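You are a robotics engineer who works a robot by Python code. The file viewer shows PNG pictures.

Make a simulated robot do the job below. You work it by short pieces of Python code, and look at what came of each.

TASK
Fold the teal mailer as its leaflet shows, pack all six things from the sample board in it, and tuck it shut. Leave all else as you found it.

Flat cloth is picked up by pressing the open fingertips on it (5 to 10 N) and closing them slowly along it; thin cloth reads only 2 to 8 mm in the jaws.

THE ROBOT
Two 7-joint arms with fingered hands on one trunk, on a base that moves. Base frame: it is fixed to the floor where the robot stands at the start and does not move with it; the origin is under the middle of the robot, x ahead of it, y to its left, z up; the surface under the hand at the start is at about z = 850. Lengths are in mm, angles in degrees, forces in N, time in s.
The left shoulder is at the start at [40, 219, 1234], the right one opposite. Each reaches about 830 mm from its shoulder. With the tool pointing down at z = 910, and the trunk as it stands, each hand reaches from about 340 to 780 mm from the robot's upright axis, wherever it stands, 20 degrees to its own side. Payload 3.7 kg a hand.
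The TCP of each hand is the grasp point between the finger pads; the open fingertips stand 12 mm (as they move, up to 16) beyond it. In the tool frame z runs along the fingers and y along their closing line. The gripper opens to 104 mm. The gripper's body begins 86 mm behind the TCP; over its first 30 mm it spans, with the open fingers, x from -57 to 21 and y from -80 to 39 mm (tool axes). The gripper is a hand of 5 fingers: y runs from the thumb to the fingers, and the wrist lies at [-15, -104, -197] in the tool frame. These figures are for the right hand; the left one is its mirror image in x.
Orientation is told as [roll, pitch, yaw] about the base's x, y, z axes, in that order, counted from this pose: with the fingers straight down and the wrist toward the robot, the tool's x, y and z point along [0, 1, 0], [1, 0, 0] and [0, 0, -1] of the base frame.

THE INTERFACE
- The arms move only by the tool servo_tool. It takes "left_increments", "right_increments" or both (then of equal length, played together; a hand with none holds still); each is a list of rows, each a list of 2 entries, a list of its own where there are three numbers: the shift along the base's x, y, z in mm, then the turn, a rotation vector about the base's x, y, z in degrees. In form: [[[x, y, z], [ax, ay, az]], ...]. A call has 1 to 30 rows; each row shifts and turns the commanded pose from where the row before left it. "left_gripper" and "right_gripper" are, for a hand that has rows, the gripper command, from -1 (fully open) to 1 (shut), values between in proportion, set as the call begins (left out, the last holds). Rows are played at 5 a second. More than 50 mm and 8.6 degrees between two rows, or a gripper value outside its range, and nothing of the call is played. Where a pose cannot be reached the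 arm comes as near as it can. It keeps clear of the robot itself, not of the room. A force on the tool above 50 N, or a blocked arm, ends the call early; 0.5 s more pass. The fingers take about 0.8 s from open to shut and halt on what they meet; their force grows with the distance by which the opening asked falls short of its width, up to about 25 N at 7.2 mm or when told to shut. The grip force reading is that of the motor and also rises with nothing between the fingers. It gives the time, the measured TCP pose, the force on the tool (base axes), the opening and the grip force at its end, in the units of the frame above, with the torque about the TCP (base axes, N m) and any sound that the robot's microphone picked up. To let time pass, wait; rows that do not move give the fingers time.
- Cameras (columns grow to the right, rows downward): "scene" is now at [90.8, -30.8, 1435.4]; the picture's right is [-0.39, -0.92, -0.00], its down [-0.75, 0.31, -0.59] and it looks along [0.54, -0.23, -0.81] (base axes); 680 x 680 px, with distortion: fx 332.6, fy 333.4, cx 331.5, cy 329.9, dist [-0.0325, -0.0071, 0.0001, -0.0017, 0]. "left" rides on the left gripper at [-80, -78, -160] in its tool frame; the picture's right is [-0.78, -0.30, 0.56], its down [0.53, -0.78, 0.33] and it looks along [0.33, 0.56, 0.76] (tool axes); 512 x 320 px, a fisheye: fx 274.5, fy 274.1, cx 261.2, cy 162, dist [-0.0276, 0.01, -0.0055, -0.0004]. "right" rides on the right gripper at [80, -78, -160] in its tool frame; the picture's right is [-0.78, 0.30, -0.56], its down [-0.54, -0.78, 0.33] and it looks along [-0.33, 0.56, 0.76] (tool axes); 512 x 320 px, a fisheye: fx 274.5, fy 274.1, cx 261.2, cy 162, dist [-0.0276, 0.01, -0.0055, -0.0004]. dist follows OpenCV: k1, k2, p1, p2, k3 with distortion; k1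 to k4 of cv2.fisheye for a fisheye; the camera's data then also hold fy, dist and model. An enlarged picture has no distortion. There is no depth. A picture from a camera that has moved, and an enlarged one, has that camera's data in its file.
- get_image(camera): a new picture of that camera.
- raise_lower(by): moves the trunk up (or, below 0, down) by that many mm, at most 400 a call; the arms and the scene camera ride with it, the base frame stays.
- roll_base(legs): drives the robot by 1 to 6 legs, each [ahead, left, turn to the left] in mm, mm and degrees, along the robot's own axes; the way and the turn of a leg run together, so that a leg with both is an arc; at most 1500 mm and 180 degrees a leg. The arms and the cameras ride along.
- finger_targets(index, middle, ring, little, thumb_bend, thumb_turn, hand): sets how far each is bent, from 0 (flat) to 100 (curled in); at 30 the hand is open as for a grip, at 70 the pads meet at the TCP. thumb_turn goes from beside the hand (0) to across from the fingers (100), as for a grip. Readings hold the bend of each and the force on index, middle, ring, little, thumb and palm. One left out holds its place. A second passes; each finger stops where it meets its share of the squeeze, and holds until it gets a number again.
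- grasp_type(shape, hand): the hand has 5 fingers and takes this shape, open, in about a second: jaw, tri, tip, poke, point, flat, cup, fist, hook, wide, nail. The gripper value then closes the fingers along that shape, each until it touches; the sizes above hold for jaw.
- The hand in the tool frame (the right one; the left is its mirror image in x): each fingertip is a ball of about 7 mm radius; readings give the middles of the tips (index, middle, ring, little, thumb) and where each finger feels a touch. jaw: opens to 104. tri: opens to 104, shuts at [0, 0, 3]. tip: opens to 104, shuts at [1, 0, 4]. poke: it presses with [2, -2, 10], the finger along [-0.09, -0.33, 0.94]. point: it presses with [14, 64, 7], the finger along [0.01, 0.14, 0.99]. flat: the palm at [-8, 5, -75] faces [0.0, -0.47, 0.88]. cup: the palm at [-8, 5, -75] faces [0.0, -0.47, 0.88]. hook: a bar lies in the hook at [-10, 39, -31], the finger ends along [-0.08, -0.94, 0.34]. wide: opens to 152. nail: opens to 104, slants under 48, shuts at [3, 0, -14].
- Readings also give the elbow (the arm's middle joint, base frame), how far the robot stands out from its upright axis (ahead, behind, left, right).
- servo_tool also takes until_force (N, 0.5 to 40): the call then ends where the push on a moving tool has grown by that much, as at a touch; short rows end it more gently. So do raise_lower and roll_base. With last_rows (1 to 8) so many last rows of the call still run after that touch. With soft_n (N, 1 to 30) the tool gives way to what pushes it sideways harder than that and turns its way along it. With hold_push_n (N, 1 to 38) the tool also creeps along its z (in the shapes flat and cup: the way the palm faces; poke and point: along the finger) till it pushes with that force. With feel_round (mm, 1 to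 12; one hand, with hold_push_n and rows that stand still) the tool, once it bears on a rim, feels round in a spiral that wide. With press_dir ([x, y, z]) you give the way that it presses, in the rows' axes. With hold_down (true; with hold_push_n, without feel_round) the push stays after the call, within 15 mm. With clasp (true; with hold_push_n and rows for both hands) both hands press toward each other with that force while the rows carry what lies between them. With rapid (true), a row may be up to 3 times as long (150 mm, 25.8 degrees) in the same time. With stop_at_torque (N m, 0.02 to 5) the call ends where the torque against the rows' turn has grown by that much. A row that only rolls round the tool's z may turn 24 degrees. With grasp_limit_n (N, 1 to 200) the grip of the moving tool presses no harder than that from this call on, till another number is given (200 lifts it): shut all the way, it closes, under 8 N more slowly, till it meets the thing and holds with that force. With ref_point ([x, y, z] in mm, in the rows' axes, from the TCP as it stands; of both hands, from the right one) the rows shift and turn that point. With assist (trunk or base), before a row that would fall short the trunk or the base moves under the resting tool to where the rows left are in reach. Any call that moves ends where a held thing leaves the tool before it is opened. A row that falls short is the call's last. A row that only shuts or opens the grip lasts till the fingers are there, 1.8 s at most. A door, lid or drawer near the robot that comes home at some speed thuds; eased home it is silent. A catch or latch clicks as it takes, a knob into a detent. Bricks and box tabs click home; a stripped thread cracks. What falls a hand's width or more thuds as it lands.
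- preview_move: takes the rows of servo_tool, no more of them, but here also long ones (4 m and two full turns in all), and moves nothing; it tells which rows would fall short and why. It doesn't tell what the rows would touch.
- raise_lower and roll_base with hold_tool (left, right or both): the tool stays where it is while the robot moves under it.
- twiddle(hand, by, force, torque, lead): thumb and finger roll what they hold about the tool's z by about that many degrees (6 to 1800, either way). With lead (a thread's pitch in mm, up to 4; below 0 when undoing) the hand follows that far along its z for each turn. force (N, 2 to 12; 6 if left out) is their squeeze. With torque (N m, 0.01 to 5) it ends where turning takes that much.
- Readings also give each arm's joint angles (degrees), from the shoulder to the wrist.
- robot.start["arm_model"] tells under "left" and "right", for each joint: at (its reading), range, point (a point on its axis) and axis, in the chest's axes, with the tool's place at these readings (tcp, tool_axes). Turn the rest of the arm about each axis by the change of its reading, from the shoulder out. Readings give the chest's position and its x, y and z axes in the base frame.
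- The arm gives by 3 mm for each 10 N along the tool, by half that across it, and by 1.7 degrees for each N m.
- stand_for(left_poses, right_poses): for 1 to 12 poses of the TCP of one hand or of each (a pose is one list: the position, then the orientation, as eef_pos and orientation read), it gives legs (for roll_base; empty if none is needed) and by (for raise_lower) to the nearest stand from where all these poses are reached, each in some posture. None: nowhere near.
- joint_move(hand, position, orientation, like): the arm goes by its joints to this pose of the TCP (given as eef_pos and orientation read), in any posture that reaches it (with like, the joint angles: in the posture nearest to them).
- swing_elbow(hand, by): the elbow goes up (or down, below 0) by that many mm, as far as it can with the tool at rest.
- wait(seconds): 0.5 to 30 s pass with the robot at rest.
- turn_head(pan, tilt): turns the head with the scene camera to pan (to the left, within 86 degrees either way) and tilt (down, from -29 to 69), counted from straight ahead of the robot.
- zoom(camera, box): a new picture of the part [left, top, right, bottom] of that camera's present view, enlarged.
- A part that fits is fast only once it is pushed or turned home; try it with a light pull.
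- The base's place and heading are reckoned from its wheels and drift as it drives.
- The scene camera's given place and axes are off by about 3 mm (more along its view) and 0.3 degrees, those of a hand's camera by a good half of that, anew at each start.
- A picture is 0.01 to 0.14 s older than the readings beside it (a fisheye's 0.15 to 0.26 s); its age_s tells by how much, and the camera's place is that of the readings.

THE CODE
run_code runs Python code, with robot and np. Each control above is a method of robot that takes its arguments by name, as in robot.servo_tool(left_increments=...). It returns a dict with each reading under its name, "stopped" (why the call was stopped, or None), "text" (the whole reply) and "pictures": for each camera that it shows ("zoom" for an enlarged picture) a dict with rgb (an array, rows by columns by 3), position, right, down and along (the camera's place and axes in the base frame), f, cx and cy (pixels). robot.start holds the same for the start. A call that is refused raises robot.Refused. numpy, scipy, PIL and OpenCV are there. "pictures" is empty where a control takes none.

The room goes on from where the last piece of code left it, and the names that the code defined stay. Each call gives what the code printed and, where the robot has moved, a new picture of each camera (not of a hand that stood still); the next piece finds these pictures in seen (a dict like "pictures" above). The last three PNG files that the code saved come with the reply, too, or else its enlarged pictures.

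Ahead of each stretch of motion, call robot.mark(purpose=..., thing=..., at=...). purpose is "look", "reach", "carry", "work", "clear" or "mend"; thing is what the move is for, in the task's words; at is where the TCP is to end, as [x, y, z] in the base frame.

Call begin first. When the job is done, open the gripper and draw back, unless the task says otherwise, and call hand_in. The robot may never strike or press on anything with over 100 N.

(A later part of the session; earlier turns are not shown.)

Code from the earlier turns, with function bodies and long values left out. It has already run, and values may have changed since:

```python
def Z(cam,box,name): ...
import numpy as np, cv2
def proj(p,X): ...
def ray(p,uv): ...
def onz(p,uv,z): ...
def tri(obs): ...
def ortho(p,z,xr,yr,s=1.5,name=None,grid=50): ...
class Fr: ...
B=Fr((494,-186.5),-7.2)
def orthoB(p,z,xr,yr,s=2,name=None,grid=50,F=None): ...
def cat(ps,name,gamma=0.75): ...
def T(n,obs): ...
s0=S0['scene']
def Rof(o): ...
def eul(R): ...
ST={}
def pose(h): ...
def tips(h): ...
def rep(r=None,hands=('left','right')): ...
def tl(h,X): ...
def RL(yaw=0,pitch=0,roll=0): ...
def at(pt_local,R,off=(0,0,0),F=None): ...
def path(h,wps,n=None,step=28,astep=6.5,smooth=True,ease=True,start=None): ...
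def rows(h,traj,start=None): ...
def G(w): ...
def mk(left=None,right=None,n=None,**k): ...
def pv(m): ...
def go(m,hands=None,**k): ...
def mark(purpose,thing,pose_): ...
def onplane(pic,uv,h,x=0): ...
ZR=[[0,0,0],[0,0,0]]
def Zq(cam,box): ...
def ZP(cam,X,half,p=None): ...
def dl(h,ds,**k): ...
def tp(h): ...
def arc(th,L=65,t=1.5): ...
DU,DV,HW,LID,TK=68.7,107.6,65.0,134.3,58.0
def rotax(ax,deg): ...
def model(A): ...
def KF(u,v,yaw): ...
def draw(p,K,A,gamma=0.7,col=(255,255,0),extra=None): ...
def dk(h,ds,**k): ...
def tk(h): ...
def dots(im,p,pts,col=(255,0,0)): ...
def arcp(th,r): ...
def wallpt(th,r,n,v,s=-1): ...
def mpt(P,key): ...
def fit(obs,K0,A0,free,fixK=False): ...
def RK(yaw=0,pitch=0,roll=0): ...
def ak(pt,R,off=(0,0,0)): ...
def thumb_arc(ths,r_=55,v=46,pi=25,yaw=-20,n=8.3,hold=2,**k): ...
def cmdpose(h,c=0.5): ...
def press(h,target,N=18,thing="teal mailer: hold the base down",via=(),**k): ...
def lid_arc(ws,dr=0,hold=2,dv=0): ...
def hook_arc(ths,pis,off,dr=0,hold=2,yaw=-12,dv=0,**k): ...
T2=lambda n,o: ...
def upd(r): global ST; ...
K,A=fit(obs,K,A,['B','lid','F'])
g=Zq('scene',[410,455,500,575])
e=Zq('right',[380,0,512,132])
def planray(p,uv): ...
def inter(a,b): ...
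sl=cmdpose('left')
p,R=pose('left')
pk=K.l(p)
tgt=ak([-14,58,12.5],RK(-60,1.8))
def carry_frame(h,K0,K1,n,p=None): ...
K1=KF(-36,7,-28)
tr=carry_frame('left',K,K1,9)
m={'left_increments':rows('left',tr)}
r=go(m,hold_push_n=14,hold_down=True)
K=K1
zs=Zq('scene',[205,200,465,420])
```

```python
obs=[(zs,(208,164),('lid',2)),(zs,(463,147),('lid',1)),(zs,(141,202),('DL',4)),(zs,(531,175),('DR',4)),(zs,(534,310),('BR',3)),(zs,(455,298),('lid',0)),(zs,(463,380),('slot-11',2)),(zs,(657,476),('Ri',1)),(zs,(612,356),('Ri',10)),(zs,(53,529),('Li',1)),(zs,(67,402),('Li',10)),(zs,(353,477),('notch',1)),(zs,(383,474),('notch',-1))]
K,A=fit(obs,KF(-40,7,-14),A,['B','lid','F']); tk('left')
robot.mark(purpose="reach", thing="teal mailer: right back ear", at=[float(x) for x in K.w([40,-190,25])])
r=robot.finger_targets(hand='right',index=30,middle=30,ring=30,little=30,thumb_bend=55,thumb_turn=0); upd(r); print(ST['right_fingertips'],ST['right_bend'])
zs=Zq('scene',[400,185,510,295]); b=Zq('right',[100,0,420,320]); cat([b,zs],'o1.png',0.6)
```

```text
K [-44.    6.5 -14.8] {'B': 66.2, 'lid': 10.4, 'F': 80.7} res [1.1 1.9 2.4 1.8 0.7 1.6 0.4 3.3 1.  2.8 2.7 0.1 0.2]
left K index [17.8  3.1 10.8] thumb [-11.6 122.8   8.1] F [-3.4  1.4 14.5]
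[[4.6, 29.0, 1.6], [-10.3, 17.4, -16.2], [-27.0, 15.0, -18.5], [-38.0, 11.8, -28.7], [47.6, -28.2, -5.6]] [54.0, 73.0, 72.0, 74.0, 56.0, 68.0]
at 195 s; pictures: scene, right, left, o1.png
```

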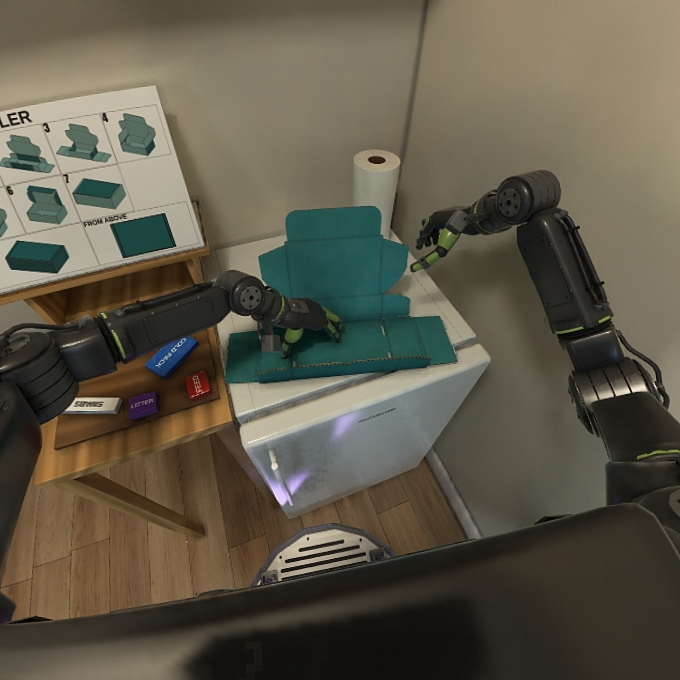

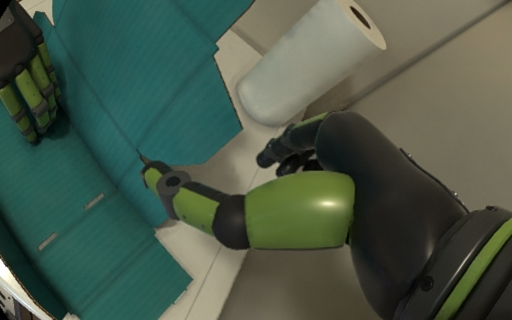

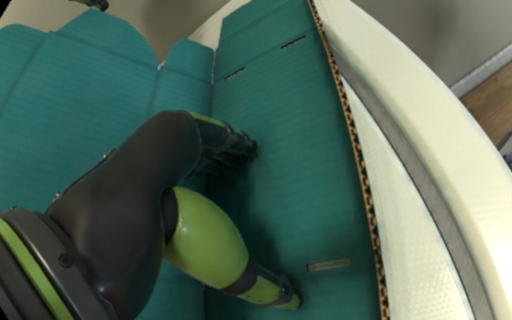

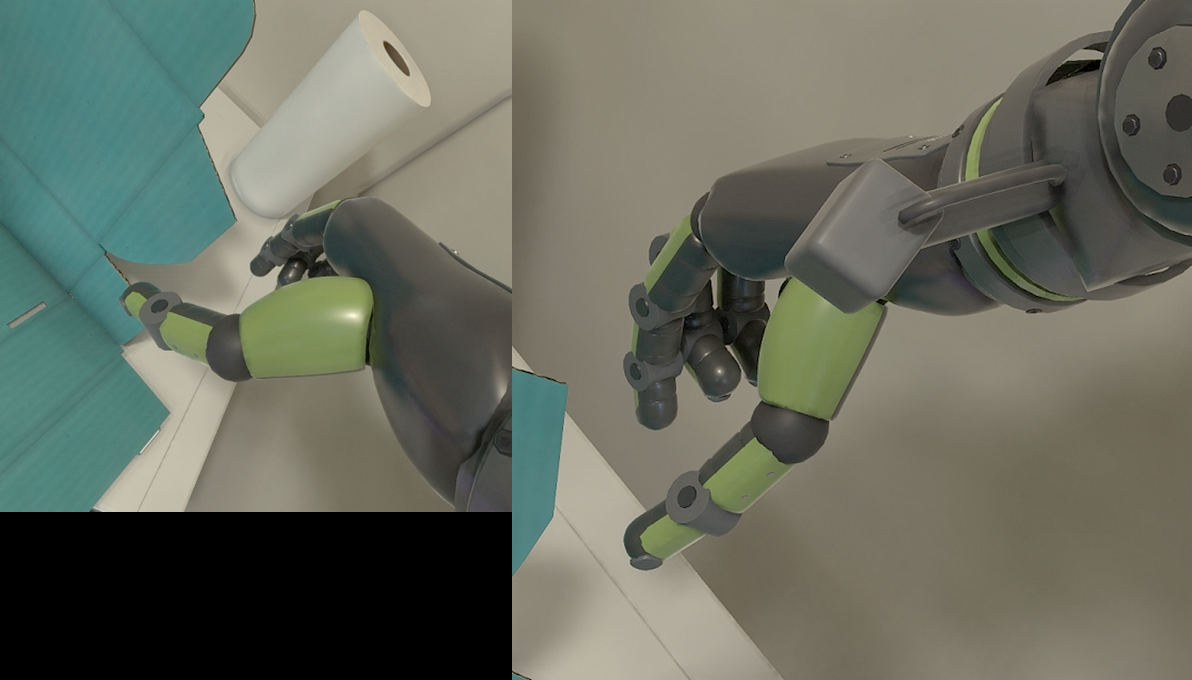

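```python
r=robot.wait(seconds=1.5); upd(r); print(ST['right_fingertips'],ST['right_bend'])
zs=Zq('scene',[385,185,505,305]); b=Zq('right',[50,0,420,320]); cat([b,zs],'o1.png',0.6)
```

```text
[[5.9, 55.4, 3.8], [-10.4, 59.0, 3.8], [-27.5, 60.2, 0.7], [-43.7, 55.9, -18.2], [97.8, 1.9, -72.4]] [31.0, 30.0, 30.0, 31.0, 38.0, 9.0]
at 200 s; pictures: scene, right, left, o1.png
```

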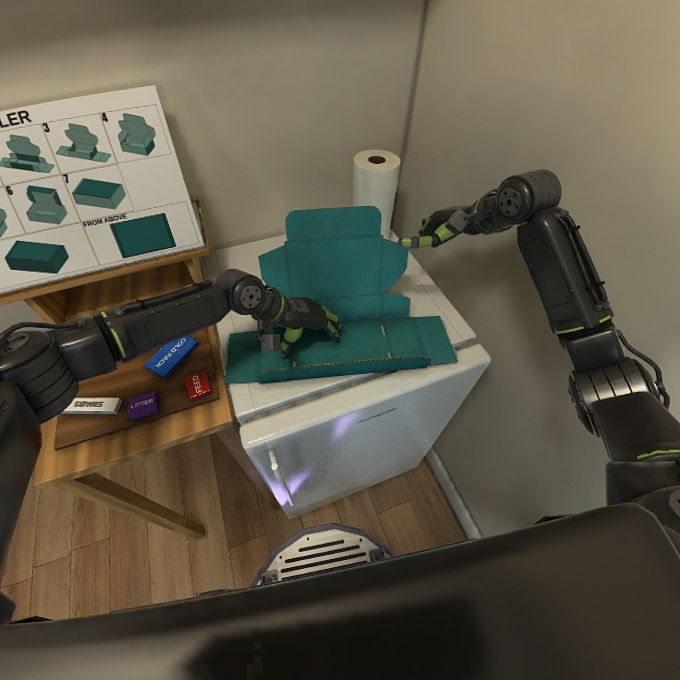

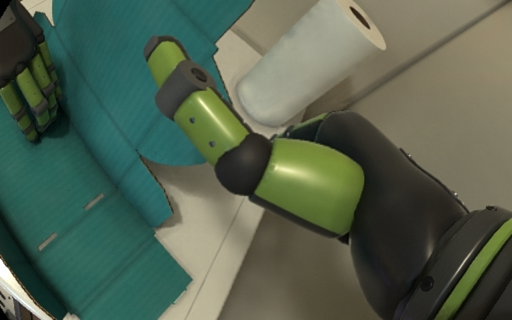

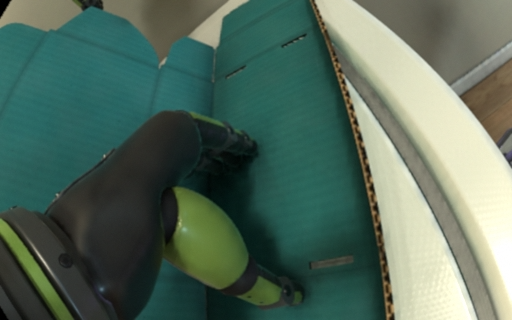

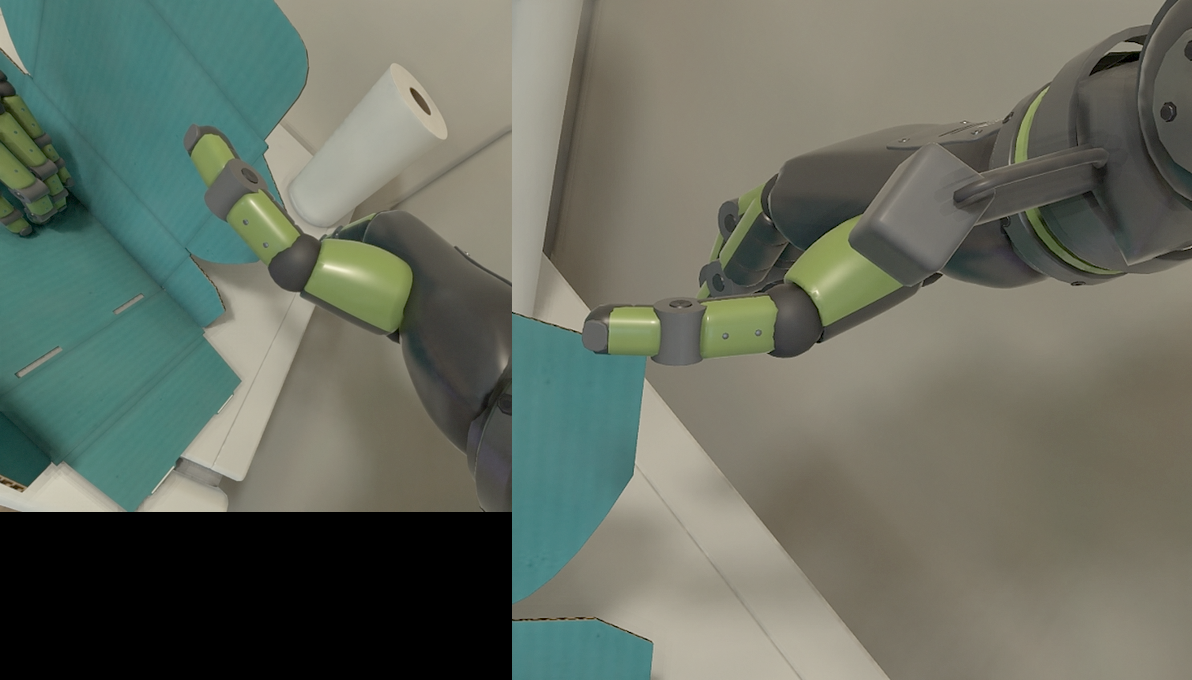

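```python
upd(robot.grasp_type(shape='jaw',hand='right')); print(ST['right_fingertips'],ST['right_bend'])
MCP={0:(9,27,-76),1:(-10,29,-77),2:(-27,26,-79),3:(-42,20,-84)}; FL={0:(43,24,18),1:(44,25,18),2:(44,25,18),3:(37,22,17)}
def finger_pts(i,tip):
    m=np.array(MCP[i],float); a,b_,c=FL[i]; t=np.array(tip,float); D=np.hypot(*(t-m)[1:]); best=None
    for k in np.linspace(0,1.75,70):
        ang=np.array([0,k,k+0.8*k]); v=np.array([a,b_,c]); e=np.array([(v*np.cos(ang)).sum(),(v*np.sin(ang)).sum()])
        d=abs(np.linalg.norm(e)-D)
        if best is None or d<best[0]: best=(d,ang,e)
    _,ang,e=best; a0=np.arctan2((t-m)[2],(t-m)[1])-np.arctan2(e[1],e[0]); J=[m]
    for L_,an in zip((a,b_,c),ang): J.append(J[-1]+L_*np.array([0,np.cos(a0+an),np.sin(a0+an)]))
    J=np.array(J); J[:,0]=np.interp([0,a,a+b_,a+b_+c],[0,a+b_+c],[m[0],t[0]]); J[-1]=t; return J
def seg(a,b_,r0,r1,n,tag): return [(np.array(a)+(np.array(b_)-np.array(a))*s,r0+(r1-r0)*s,tag) for s in np.linspace(0,1,n)]
OPEN=[[6,58,3],[-11,59,4],[-28,60,0],[-43,57,-19],[0,-59.5,2]]
def hand_balls(h,T_=None):
    T_=np.array(T_ if T_ is not None else ST[h+'_fingertips'],float).copy()
    own=T_ is not None
    if h=='left': T_[:,0]*=-1
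    S=[]
    for i,nm in enumerate(('index','middle','ring','little')):
        J=finger_pts(i,T_[i]); S+=seg(J[0],J[1],10,8.5,6,nm+'1')+seg(J[1],J[2],8.5,7.5,4,nm+'2')+seg(J[2],J[3],7.5,7,4,nm+'3')
    t=T_[4]; base=np.array([3,-38,-105.])
    if t[2]<-8 and t[1]>-45: ip=t+np.array([0,-24,-11.])
    else:
        s=np.clip((t[1]+59)/52,0,1); ip=t+27*np.array([0,-np.sin(np.radians(5+30*s)),-np.cos(np.radians(5+30*s))])
    mc=base+(ip-base)*0.55+np.array([0,-3,0])
    S+=seg(base,mc,17,12,4,'thumb1')+seg(mc,ip,10,9,5,'thumb2')+seg(ip,t,8,7,4,'thumb3')
    for x in (7,-8,-25,-42): S+=seg((x,20,-82),(x*0.7-4,-42,-122),14,17,6,'palm')
    S+=seg((-15,-58,-135),(-15,-80,-165),32,38,3,'wrist')+[(np.array([-15,-104,-197.]),52,'wrist')]
    S+=seg((20,-95,-185),(82,-84,-170),8,8,4,'cam')+[(np.array([85,-86,-172.]),22,'cam')]
    P=np.array([s[0] for s in S]); 
    if h=='left': P[:,0]*=-1
    return P,np.array([s[1] for s in S]),[s[2] for s in S]
def mirror(T_): return [[-t[0],t[1],t[2]] for t in T_]
def drawhand(im,p,h,ps=None,T_=None):
    P,r_,_=hand_balls(h,T_); q,R=ps or pose(h); X=P@R.T+q
    for x,rr in zip(X,r_):
        z=(x-p['position'])@p['along']
        if z>10:
            c=proj(p,x); cv2.circle(im,(int(c[0]),int(c[1])),int(p['f']*rr/z),(255,0,255),1)
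    return im
zs=Zq('scene',[400,160,570,300]); zs2=Zq('scene',[210,260,360,380])
cat([drawhand(draw(zs,K,A),zs,'right'),drawhand(draw(zs2,K,A),zs2,'left')],'o1.png',1)
```

```text
[[5.9, 55.4, 3.8], [-10.4, 59.0, 3.8], [-27.5, 60.2, 0.7], [-42.3, 54.8, -17.9], [8.1, -58.9, 2.2]] [31.0, 30.0, 30.0, 32.0, 33.0, 91.0]
at 204 s; pictures: scene, right, o1.png
```

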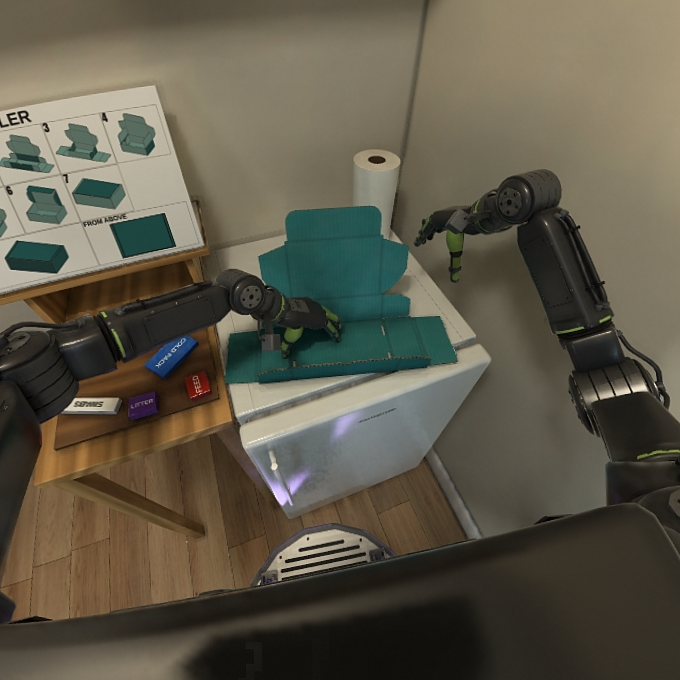

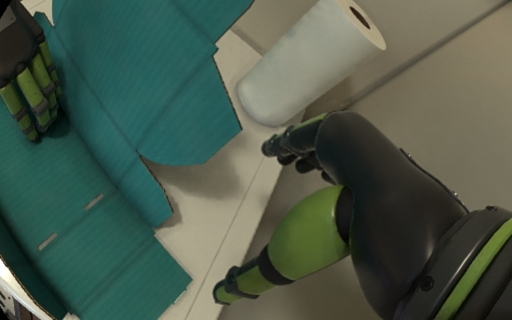

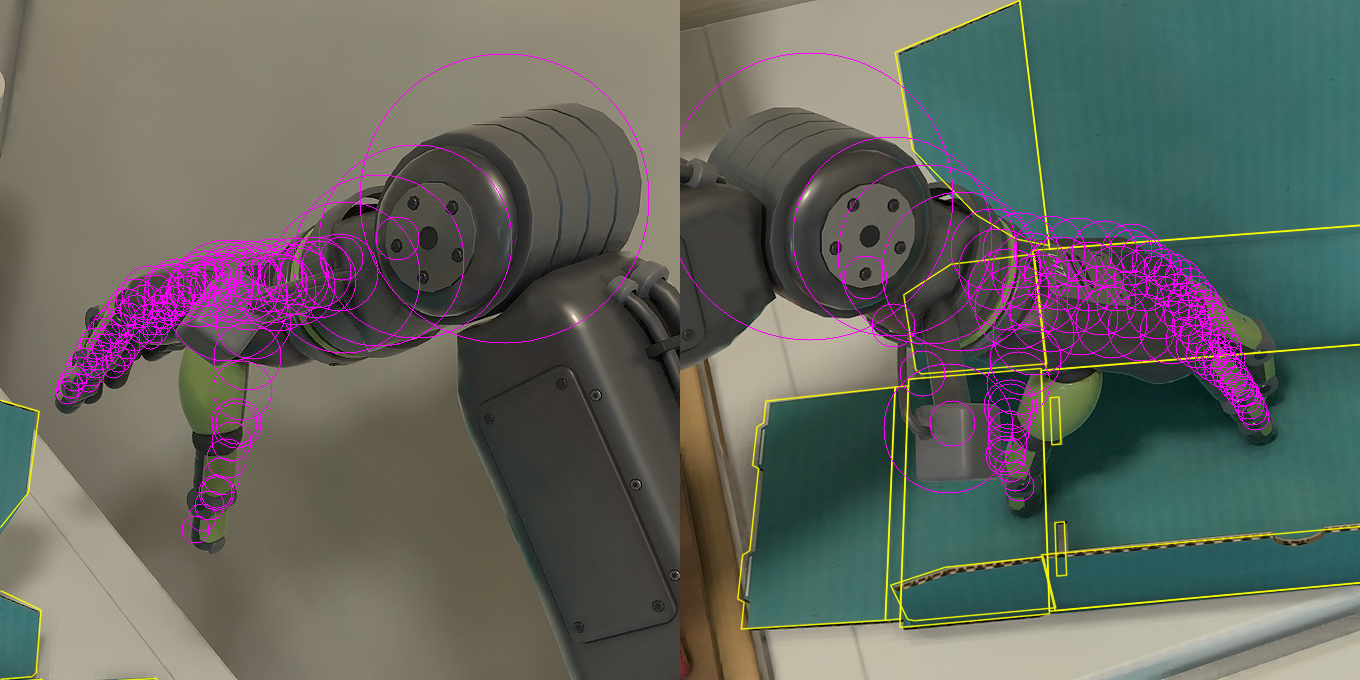

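```python
import inspect
def hand_balls(h,T_=None):
    T_=np.array(T_ if T_ is not None else ST[h+'_fingertips'],float).copy()
    if h=='left': T_[:,0]*=-1
    S=[]
    for i,nm in enumerate(('index','middle','ring','little')):
        J=finger_pts(i,T_[i]); S+=seg(J[0],J[1],10,8.5,6,nm+'1')+seg(J[1],J[2],8.5,7.5,4,nm+'2')+seg(J[2],J[3],7.5,7,4,nm+'3')
    t=T_[4]; base=np.array([5,-30,-92.])
    if t[2]<-8 and t[1]>-45: ip=t+np.array([0,-24,-11.])
    else:
        s=np.clip((t[1]+59)/52,0,1); ip=t+25*np.array([0,-np.sin(np.radians(-5+40*s)),-np.cos(np.radians(-5+40*s))])
    mc=base+(ip-base)*0.52+np.array([0,-3,0])
    S+=seg(base,mc,18,12,4,'thumb1')+seg(mc,ip,10,9,5,'thumb2')+seg(ip,t,8,7,4,'thumb3')
    for x in (9,-8,-25,-42): S+=seg((x,20,-82),(x*0.7-4,-42,-120),14,19,6,'palm')
    S+=seg((-15,-58,-135),(-15,-80,-165),30,33,3,'wrist')+[(np.array([-15,-104,-197.]),46,'wrist')]
    S+=seg((20,-95,-185),(82,-84,-170),8,8,4,'cam')+[(np.array([85,-84,-168.]),20,'cam')]
    P=np.array([s[0] for s in S]); 
    if h=='left': P[:,0]*=-1
    return P,np.array([s[1] for s in S]),[s[2] for s in S]
def dpoly(X,Q):
    n=np.cross(Q[1]-Q[0],Q[-1]-Q[0])
    if np.linalg.norm(n)<1e-6: n=np.cross(Q[2]-Q[0],Q[-1]-Q[0])
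    n/=np.linalg.norm(n); e1=(Q[1]-Q[0])/np.linalg.norm(Q[1]-Q[0]); e2=np.cross(n,e1)
    q=np.c_[(Q-Q[0])@e1,(Q-Q[0])@e2]; x=np.c_[(X-Q[0])@e1,(X-Q[0])@e2]; hh=(X-Q[0])@n
    cn=q.astype(np.float32).reshape(-1,1,2)
    d2=np.array([max(0,-cv2.pointPolygonTest(cn,(float(a),float(b_)),True)) for a,b_ in x])
    return np.hypot(d2,hh)
def clear(h,ps,A_,T_=None,other=None,To=None,K_=None,lim=12,skip=()):
    K_=K_ or K; P,r_,tag=hand_balls(h,T_); Xw=P@ps[1].T+ps[0]; X=K_.l(Xw); out={}
    for k,Q in model(A_).items():
        if k.startswith('slot') or k in skip: continue
        d=dpoly(X,Q)-r_-1.3; i=int(np.argmin(d))
        if d[i]<lim: out[k]=(tag[i],int(round(d[i])))
    d=X[:,2]-r_; i=int(np.argmin(d))
    if d[i]<5: out['table']=(tag[i],int(round(d[i])))
    Xb=B.l(Xw); d=Xb[:,1]-r_+375; i=int(np.argmin(d))
    if d[i]<30: out['WALL']=(tag[i],int(d[i]))
    d=np.hypot(np.maximum(np.hypot(Xb[:,0]-282,Xb[:,1]+206)-54,0),np.maximum(Xb[:,2]-232,0))-r_; i=int(np.argmin(d))
    if d[i]<20: out['ROLL']=(tag[i],int(d[i]))
    d=np.linalg.norm(np.maximum(np.c_[200-Xb[:,0],210-Xb[:,1],120-Xb[:,2]],0),axis=1)-r_; i=int(np.argmin(d))
    if d[i]<20: out['SHELF']=(tag[i],int(d[i]))
    if other is not False:
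        o='left' if h=='right' else 'right'; po=other or pose(o); P2,r2,t2=hand_balls(o,To); X2=P2@po[1].T+po[0]
        D=np.linalg.norm(Xw[:,None]-X2[None],axis=2)-r_[:,None]-r2[None]; i,j=np.unravel_index(np.argmin(D),D.shape)
        if D[i,j]<25: out['OTHER']=(tag[i],t2[j],int(D[i,j]))
    return out
K=KF(-41,6.5,-14.8); A.update(B=74,lid=1,F=80)
IXO=np.array([6,57,3.5])
def earpt(phi,rho,h,n,wall,s,q):
    "ball middle outside an ear folded phi; s=+1 back, -1 front; q=+1 left, -1 right"
    t=np.radians(wall); e=np.radians(phi); U,V,W=np.eye(3)
    d=U*s*np.cos(t)+W*np.sin(t); nn=-U*s*np.sin(t)+W*np.cos(t)
    de=V*q*np.cos(e)+nn*np.sin(e); no=V*q*np.sin(e)-nn*np.cos(e)
    P=W*1.5+U*s*DU+V*q*104.5+de*rho+no*n
    return P+d*(h-P[2])/d[2]
for phi,wall in [(0,74),(20,85),(45,85),(70,80),(90,75),(115,72),(135,70)]:
    ps=ak(earpt(phi,50,24,9.5,wall,1,-1),RK(45,0),IXO)
    print(phi,np.round(earpt(phi,50,24,9.5,wall,1,-1)),clear('right',ps,dict(A,B=wall,BR=phi),OPEN))
print(clear('left',pose('left'),dict(A,B=85)))
```

```text
0 [  85. -154.   24.] {'BR': ('index2', -7)}
20 [  62. -155.   24.] {'BR': ('index2', -7)}
45 [  42. -147.   24.] {'BR': ('index2', -3)}
70 [  28. -131.   24.] {'BR': ('index3', 1)}
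90 [  23. -114.   24.] {'BR': ('index3', 0)}
115 [ 24. -92.  24.] {'BR': ('index3', 0)}
135 [ 32. -76.  24.] {'B': ('little3', 9), 'BR': ('middle3', -1)}
{'base': ('middle3', 0), 'B': ('little3', -2), 'lid': ('little2', 4), 'L': ('thumb3', 0), 'table': ('middle3', 4)}
at 204 s; pictures: none, as the robot has not moved
```

```python
Rr=RK(45,0)
w=[ak([108,-200,110],RK(36,0),IXO),ak([104,-180,45],Rr,IXO),ak([101,-156,24],Rr,IXO)]
m=mk(None,w); pv(m)
for ps in path('right',w): 
    c=clear('right',ps,A,OPEN)
    if c: print(np.round(K.l(ps[0])),c)
mark("reach","teal mailer: right back ear",w[-1])
r=go(m,right_gripper=-1); tk('right')
b=Zq('right',[150,60,400,310]); zs=Zq('scene',[330,230,480,380]); cat([draw(b,K,A),draw(zs,K,A)],'o1.png',1)
```

```text
9 rows: every row is in reach
right fingertips at the last pose, as now bent (base frame): [[489.0, -359.0, 870.0], [498.0, -373.0, 870.0], [506.0, -389.0, 874.0], [506.0, -404.0, 891.0], [385.0, -409.0, 872.0]]
[  67. -212.   35.] {'BR': ('index2', 9)}
[  65. -201.   28.] {'BR': ('index2', 2)}
t 209.3 stopped: None {}
  >> ["right joints allow a turn about the tool's z of: [180.0, -60.0]"]
right tcp [ -27.8 -205.5   24.8] rpy [ 0.1  0.  30.1] F [-0.2 -0.7  0.3] w 101.2 ff [0.3, 0.0, 0.0, 0.0, 0.0, 0.1] elbow [-397. -230.  177.] q [ 32.  37. -17.  78.  62. -72. -36.]
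right K index [ 103.5 -156.7   21.7] thumb [  25.7 -242.9   23.1] F [-0.  -0.8  0.3]
at 210 s; pictures: scene, right, o1.png
```

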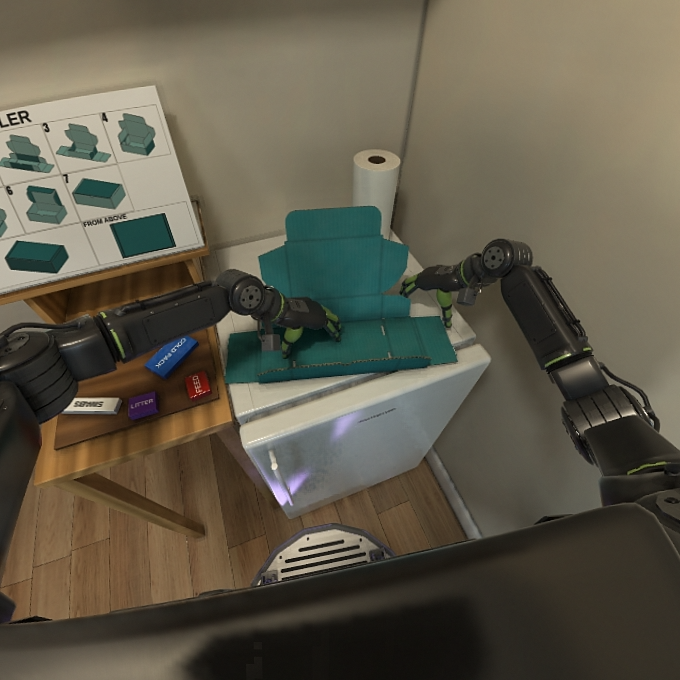

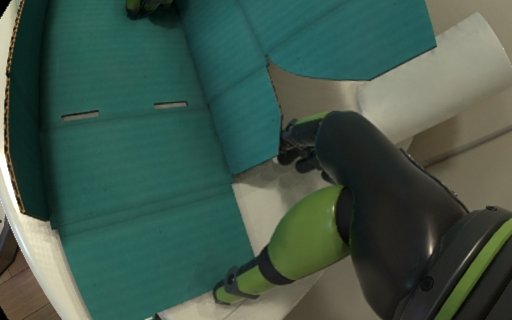

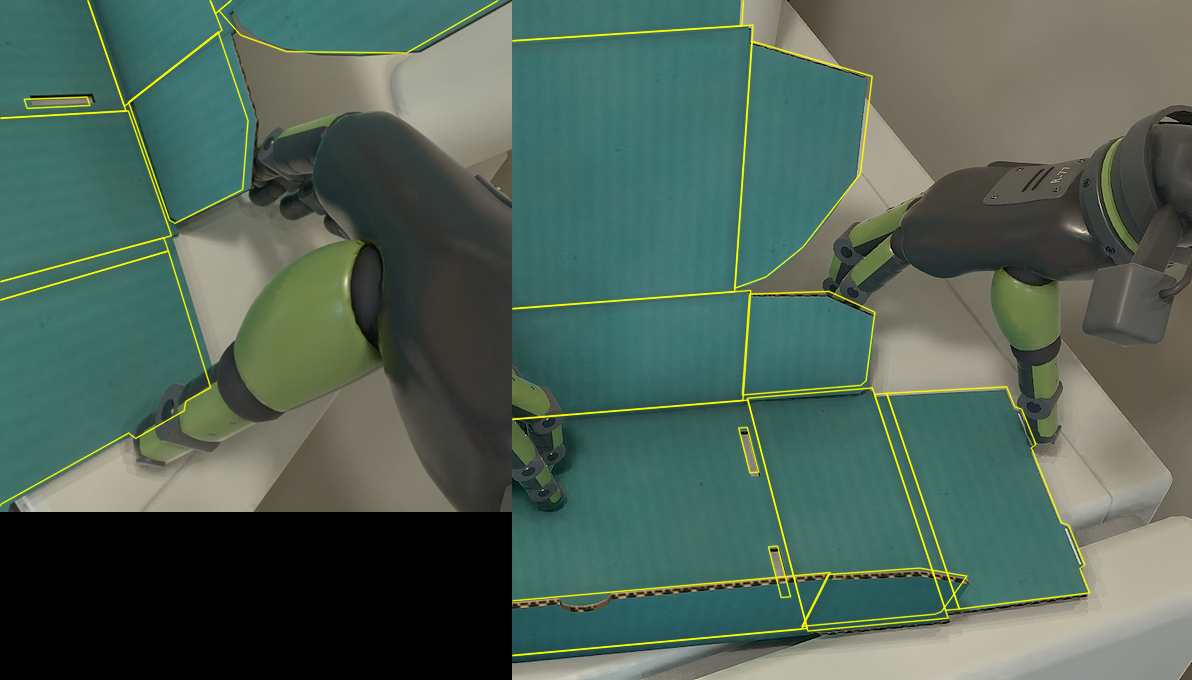

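```python
r=go({'left_increments':[ZR]*8},hold_push_n=1.5,hold_down=True); 
mark("work","teal mailer: turn it so the right end overhangs",ak([68,-152,24],Rr,IXO))
r=go(mk(None,[ak([68,-151,23],RK(40,0),IXO)],step=8),hands=['left','right']); tk('right')
zs=Zq('scene',[205,200,465,420]); cat([draw(zs,K,A),zs],'o1.png',0.9)
```

```text
t 214.5 stopped: None {}
  >> ["left joints allow a turn about the tool's z of: [50.0, -10.0]"]
left tcp [-19.9  65.9  13.5] rpy [  0.   -1.8 -87.9] F [-0.4  1.3 -0.6] w 91.9 ff [0.0, 0.1, 0.0, 0.1, 0.6, 0.0] elbow [-135.  435.  281.] q [ 70.  18. -92.  74.  92. -41. -29.]
t 217.6 stopped: None {}
  >> ["right joints allow a turn about the tool's z of: [230.0, -140.0]"]
left tcp [-20.1  65.6  13.7] rpy [  0.2  -1.8 -88. ] F [-0.5  0.6  0.6] w 91.9 ff [0.0, 0.0, 0.0, 0.7, 0.7, 0.0] elbow [-135.  435.  281.] q [ 70.  18. -92.  74.  92. -41. -30.]
right tcp [ -63.7 -186.2   26.1] rpy [ 0.2  0.  25.1] F [ 0.6 -0.9  0.6] w 100.8 ff [0.8, 0.0, 0.0, 0.0, 0.1, 0.1] elbow [-442. -237.  164.] q [ 23.  40. -14.  92.  58. -70. -24.]
right K index [  62.8 -154.4   21.3] thumb [ -17.3 -229.8   24.4] F [ 0.8 -0.7  0.6]
at 218 s; pictures: scene, right, o1.png
```

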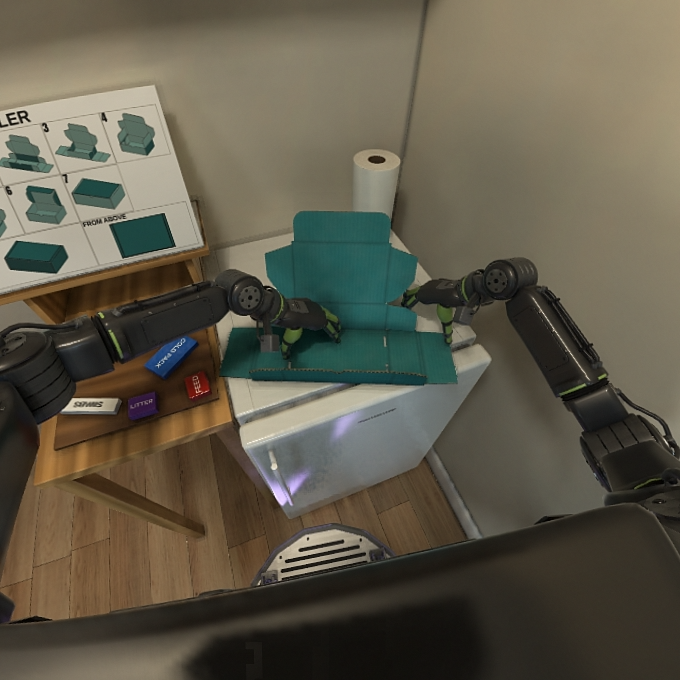

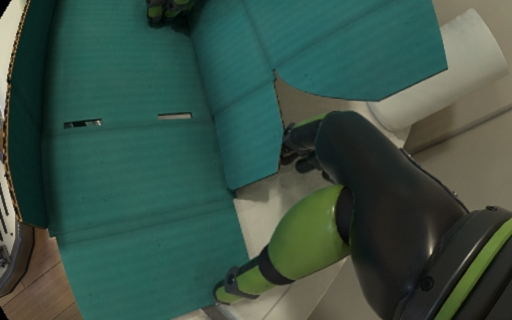

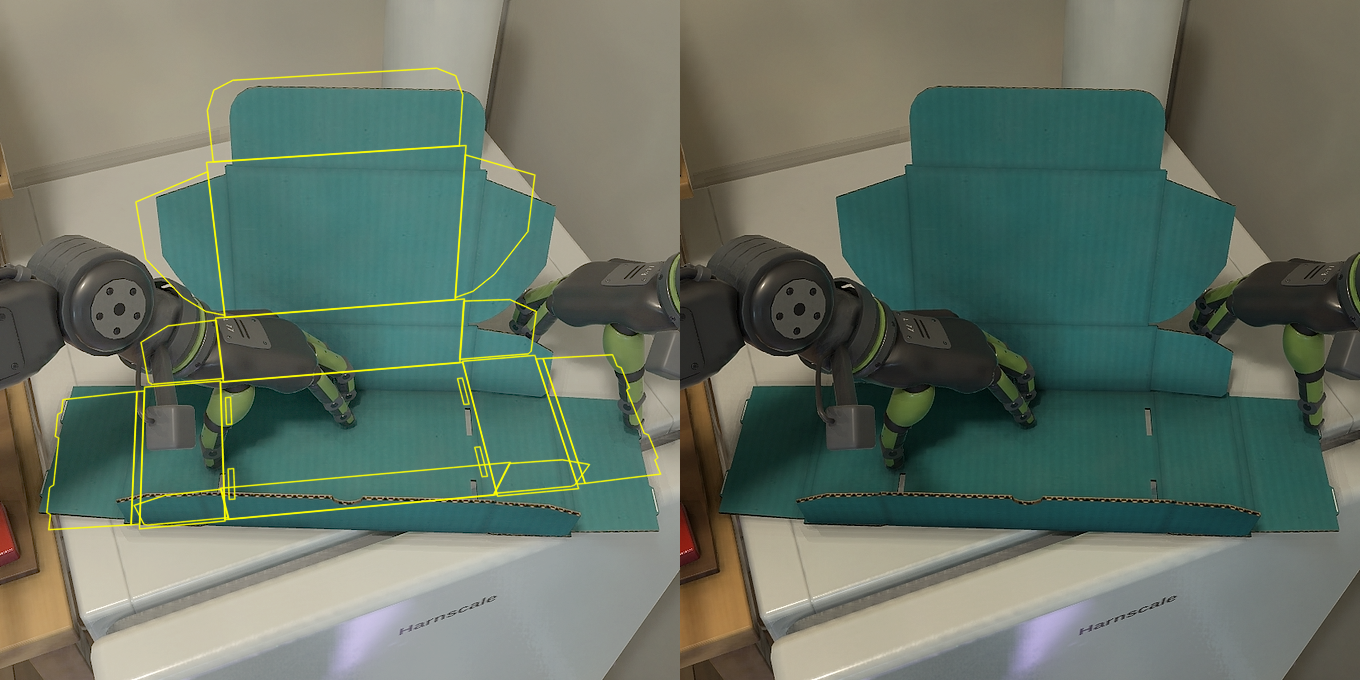

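```python
def bias(K_,du=3.0):
    "the scene camera sees things about 3 mm too near"
    d=K_.o-np.array(ST['chest position']); d[2]=0; d/=np.linalg.norm(d); return Fr(K_.o+du*d,K_.yaw)
obs=[(zs,(225,165),('lid',2)),(zs,(486,170),('lid',1)),(zs,(157,197),('DL',4)),(zs,(555,206),('DR',4)),(zs,(552,349),('BR',3)),(zs,(471,324),('lid',0)),(zs,(471,408),('slot-11',2)),(zs,(658,531),('Ri',1)),(zs,(40,513),('Li',1)),(zs,(74,386),('Li',10)),(zs,(333,497),('notch',1)),(zs,(364,499),('notch',-1)),(zs,(476,481),('slot-1-1',3))]
K,A=fit(obs,KF(-55,7,-22),A,['B','BR','F']); K=bias(K); tk('left'); tk('right')
print(B.l(K.w([-63.5,-243,0])), np.round(K.l(tips('left')),1), eul(K.R.T@pose('left')[1]), eul(K.R.T@pose('right')[1]))
print(clear('left',pose('left'),A))
```

```text
K [-57.5  15.7 -22.6] {'B': 72.3, 'BR': 2.7, 'F': 79.8} res [1.5 2.1 2.8 3.  2.  1.8 0.6 3.4 3.2 2.4 0.6 0.8 1.1]
left K index [31.2  4.6 12.9] thumb [-12.  110.1   9.6] F [-0.7  0.4  0.6]
right K index [  99.  -146.6   21.3] thumb [  29.9 -232.2   24.4] F [ 0.9 -0.6  0.6]
[-206.87934508 -185.22134658    0.        ] [[ 31.2   4.6  12.9]
 [ 46.8  11.3  11.9]
 [ 62.8  17.1  15.6]
 [ 75.1  28.6  33.8]
 [-12.  110.1   9.6]] [  0.2         -1.8        -65.35400546] [2.00000000e-01 1.27222187e-14 4.77459945e+01]
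{'base': ('thumb3', -1), 'B': ('little3', -5), 'lid': ('little2', 9), 'L': ('thumb3', -1), 'table': ('thumb3', 3)}
at 218 s; pictures: none, as the robot has not moved
```

```python
p,R=pose('left'); pk=K.l(p)
t2=ak(pk+[-24,-3,-1],RK(-66,2.2))
mark("reach","teal mailer: hold the base down",t2)
r=go({'left_increments':rows('left',[ak(pk+[-2,0,5],R),ak(pk+[-13,-2,7],R),ak(pk+[-23,-3,4],t2[1]),ak(pk+[-24,-3,0],t2[1])])})
robot.mark(purpose="work", thing="teal mailer: hold the base down", at=ST['left_eef_pos'])
r=go({'left_increments':[ZR]*7},hold_push_n=15,hold_down=True); tk('left')
seq=[(5,76),(18,80),(32,82),(46,82),(60,80),(75,78),(90,76),(104,74),(117,73),(127,72)]
tr=[ak(earpt(phi,50,24,9.5+max(0,(45-phi)/45*7),wall,1,-1),RK(45,0),IXO) for phi,wall in seq]
mark("work","teal mailer: fold the right back ear in",tr[-1])
m={'right_increments':rows('right',tr)+[ZR]*2}; pv(m)
r=go(m); tk('right'); print(ST.get('right_touch'))
b=Zq('right',[100,0,420,320]); zs=Zq('scene',[300,250,450,400]); A2=dict(A,BR=127); cat([draw(b,K,A2),draw(zs,K,A2)],'o1.png',1)
```

```text
t 220.9 stopped: None {}
  >> ["left joints allow a turn about the tool's z of: [70.0, -170.0]"]
left tcp [-42.5  71.6  13.3] rpy [ -0.2  -2.1 -88.4] F [-0.2 -0.9  1.7] w 102.0 ff [0.1, 0.1, 0.0, 0.1, 2.4, 0.0] elbow [-137.  451.  280.] q [ 70.  21. -94.  80.  89. -40. -24.]
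t 222.8 stopped: None {}
  >> ["left joints allow a turn about the tool's z of: [70.0, -170.0]"]
left tcp [-43.4  72.9  12.4] rpy [  0.   -2.  -88.5] F [-1.9  3.8 15.2] w 95.2 ff [0.0, 6.8, 0.0, 0.0, 9.0, 0.0] elbow [-141.  448.  278.] q [ 70.  21. -93.  80.  89. -40. -25.]
left K index [ 6.4  2.3 11.8] thumb [-36.5 113.3   8.9] F [-3.2  2.8 15.2]
12 rows: every row is in reach
right fingertips at the last pose, as now bent (base frame): [[427.0, -251.0, 876.0], [431.0, -268.0, 875.0], [437.0, -284.0, 879.0], [436.0, -300.0, 897.0], [314.0, -288.0, 877.0]]
t 227.0 stopped: None {}
  >> ["right joints allow a turn about the tool's z of: [110.0, -190.0]"]
right tcp [-111.2 -101.3   28.2] rpy [-0.2  0.  22. ] F [-0.1 -0.4  0.3] w 101.6 ff [0.2, 0.7, 0.0, 0.1, 0.1, 0.0] elbow [-475. -223.  144.] q [ 13.  38. -16. 112.  45. -72.  -5.]
right K index [ 29.7 -82.7  26.3] thumb [ -48.9 -169.9   26.5] F [ 0.  -0.4  0.3]
[None, [-9.8, 72.3, -10.6], None, None, None]
at 228 s; pictures: scene, right, left, o1.png
```

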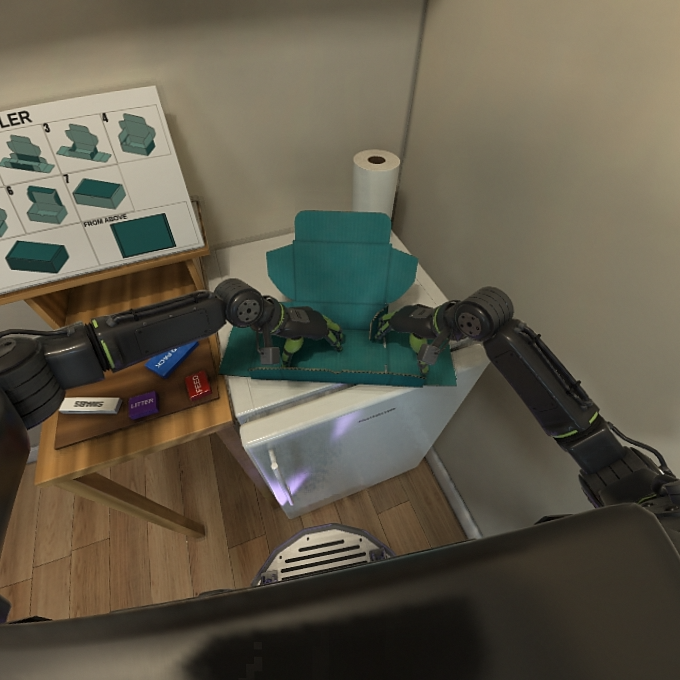

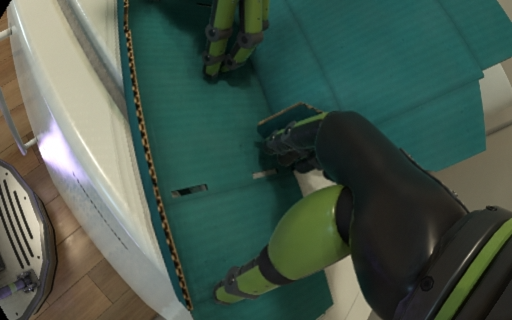

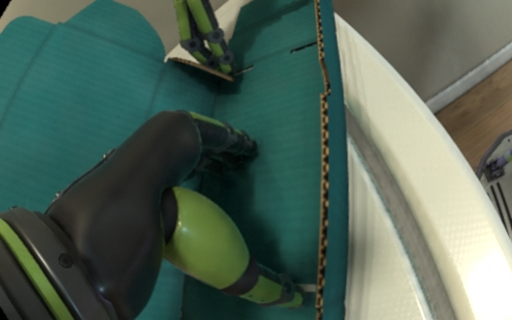

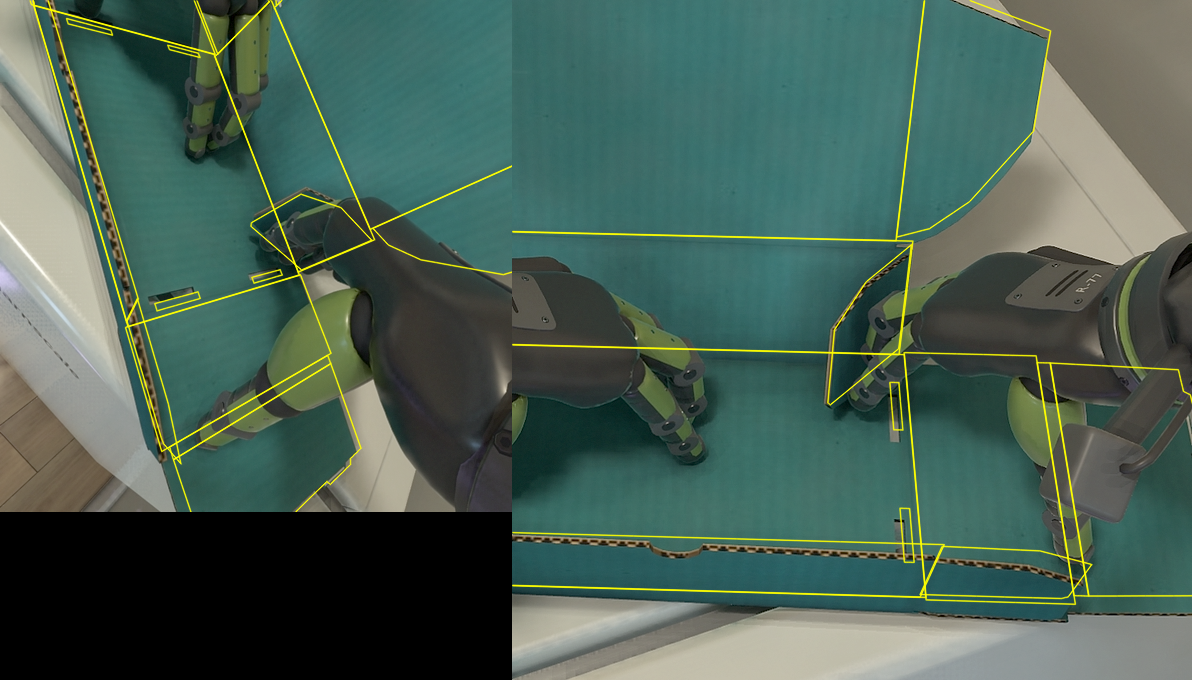

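```python
K=Fr(K.w([-2.5,2,0]),K.yaw)
tr=[ak(earpt(phi,50,25,10.5,72,1,-1),RK(45,0),IXO) for phi in (133,138,143,148,153)]
r=go({'right_increments':rows('right',tr)},until_force=1.8); tk('right'); print(ST.get('right_touch'))
b=Zq('right',[200,50,380,230]); a=Zq('left',[140,0,280,140]); zs=Zq('scene',[340,280,420,360]); cat([b,a,zs],'o1.png',0.7)
```

```text
t 231.9 stopped: None {}
  >> ["right joints allow a turn about the tool's z of: [110.0, -180.0]"]
right tcp [-90.9 -85.5  28.2] rpy [-0.2  0.  22.4] F [-2.2  0.2  0.6] w 101.9 ff [0.0, 0.0, 1.6, 0.0, 0.0, 0.0] elbow [-454. -209.  139.] q [ 17.  35. -20. 109.  43. -74.  -5.]
right K index [ 43.7 -62.8  25.4] thumb [ -33.5 -149.8   26.5] F [-2.2 -0.7  0.6]
[None, None, [-31.8, 61.6, 8.8], None, None]
at 234 s; pictures: scene, right, o1.png
```

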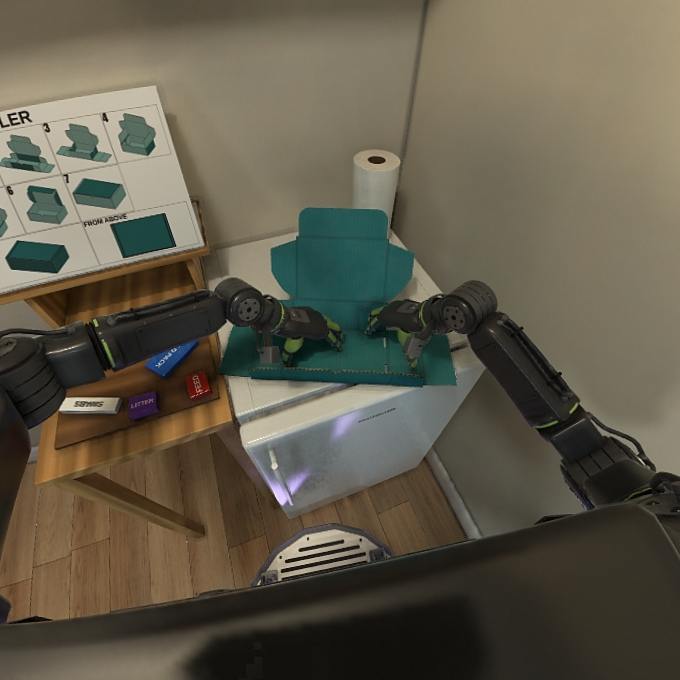

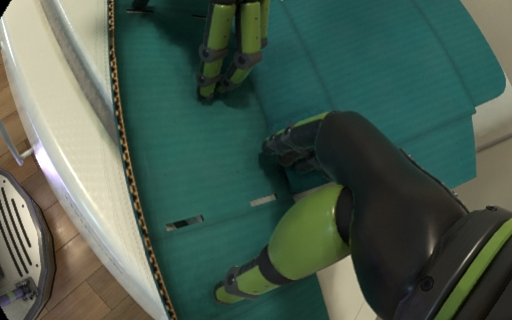

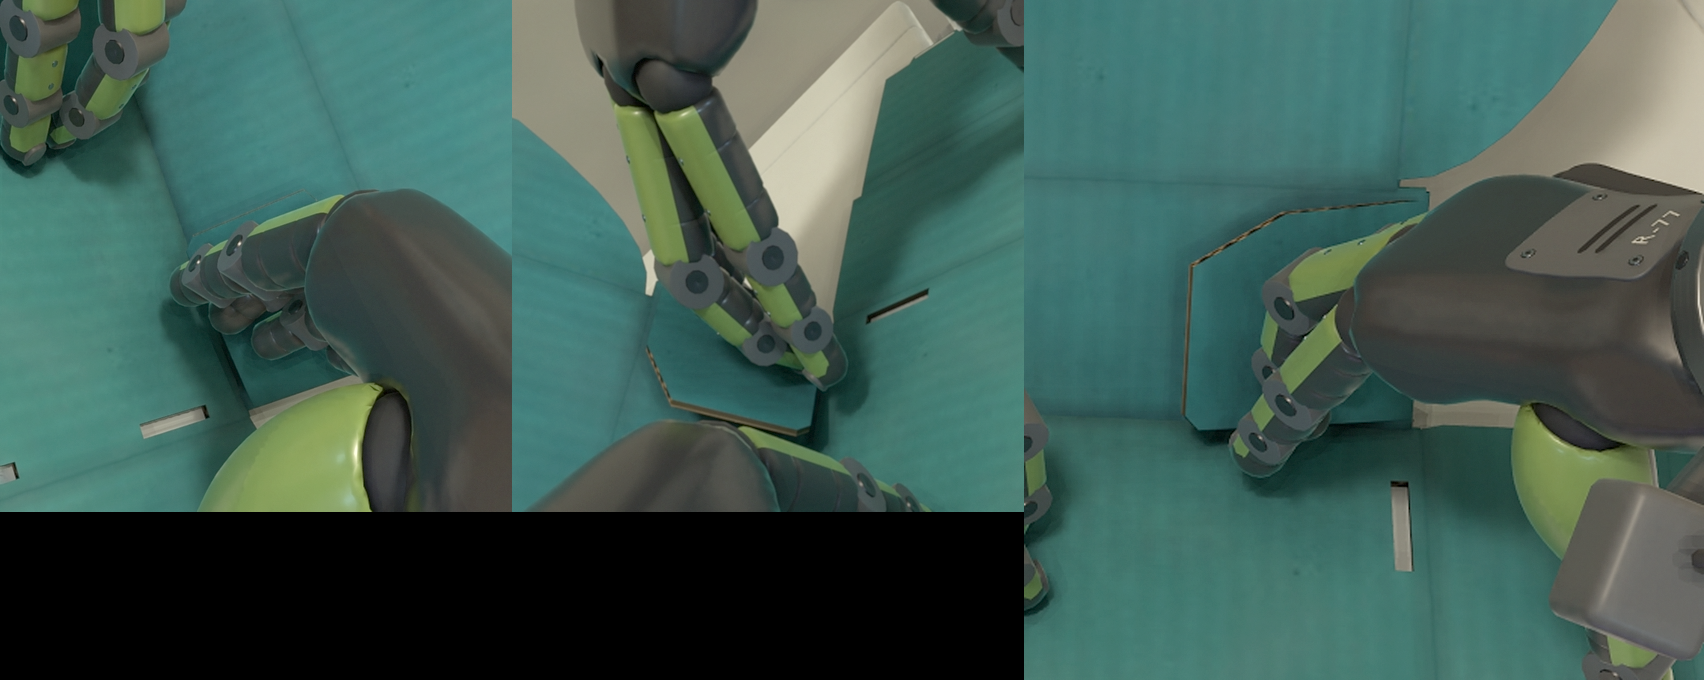

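```python
w=[ak(earpt(125,50,25,11,74,1,-1),RK(45),IXO),ak([14,-122,25],RK(44),IXO),ak([-10,-170,26],RK(28),IXO),ak([-60,-192,27],RK(10),IXO),ak([-96,-184,26],RK(2,-6),IXO),ak([-98,-156,25],RK(0,-8),IXO)]
m=mk(None,w,step=24); pv(m)
for ps in path('right',w,step=24): 
    c=clear('right',ps,dict(A,BR=105),OPEN,skip=('BR','R','Ri','Rs','base'),lim=9)
    if c: print(np.round(K.l(ps[0])),c)
for phi,wall,pi in [(0,80,-8),(20,92,-8),(45,92,-8),(70,86,-9),(90,80,-10),(115,76,-12),(135,74,-14),(145,72,-14)]:
    ps=ak(earpt(phi,50,24,9.5,wall,-1,-1),RK(0,pi),IXO)
    print(phi,np.round(earpt(phi,50,24,9.5,wall,-1,-1)),clear('right',ps,dict(A,F=wall,FR=phi,BR=105),OPEN))
```

```text
15 rows: right hand would fall short: row 13 (row 13: joint 4 at its end (1 is at the shoulder); short by 13.0 mm and 3.0 degrees; another posture of the arm reaches the last pose; with assist the robot looks for a place from which the rows are in reach)
right fingertips at the last pose, as now bent (base frame): [[278.0, -249.0, 876.0], [270.0, -264.0, 875.0], [263.0, -280.0, 879.0], [254.0, -292.0, 897.0], [174.0, -197.0, 893.0]]
[  -1. -117.   28.] {'B': ('little3', 5)}
0 [ -82. -154.   24.] {'FR': ('middle2', -4)}
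20 [ -60. -155.   24.] {'FR': ('index3', 0)}
45 [ -39. -147.   24.] {'FR': ('index3', 0)}
70 [ -26. -131.   24.] {'FR': ('index2', 0)}
90 [ -22. -114.   24.] {'FR': ('index1', -2)}
115 [-23. -92.  24.] {'FR': ('index1', 1)}
135 [-31. -76.  24.] {'FR': ('index3', 2)}
145 [-38. -69.  24.] {'FR': ('index3', 2)}
at 236 s; pictures: scene
```

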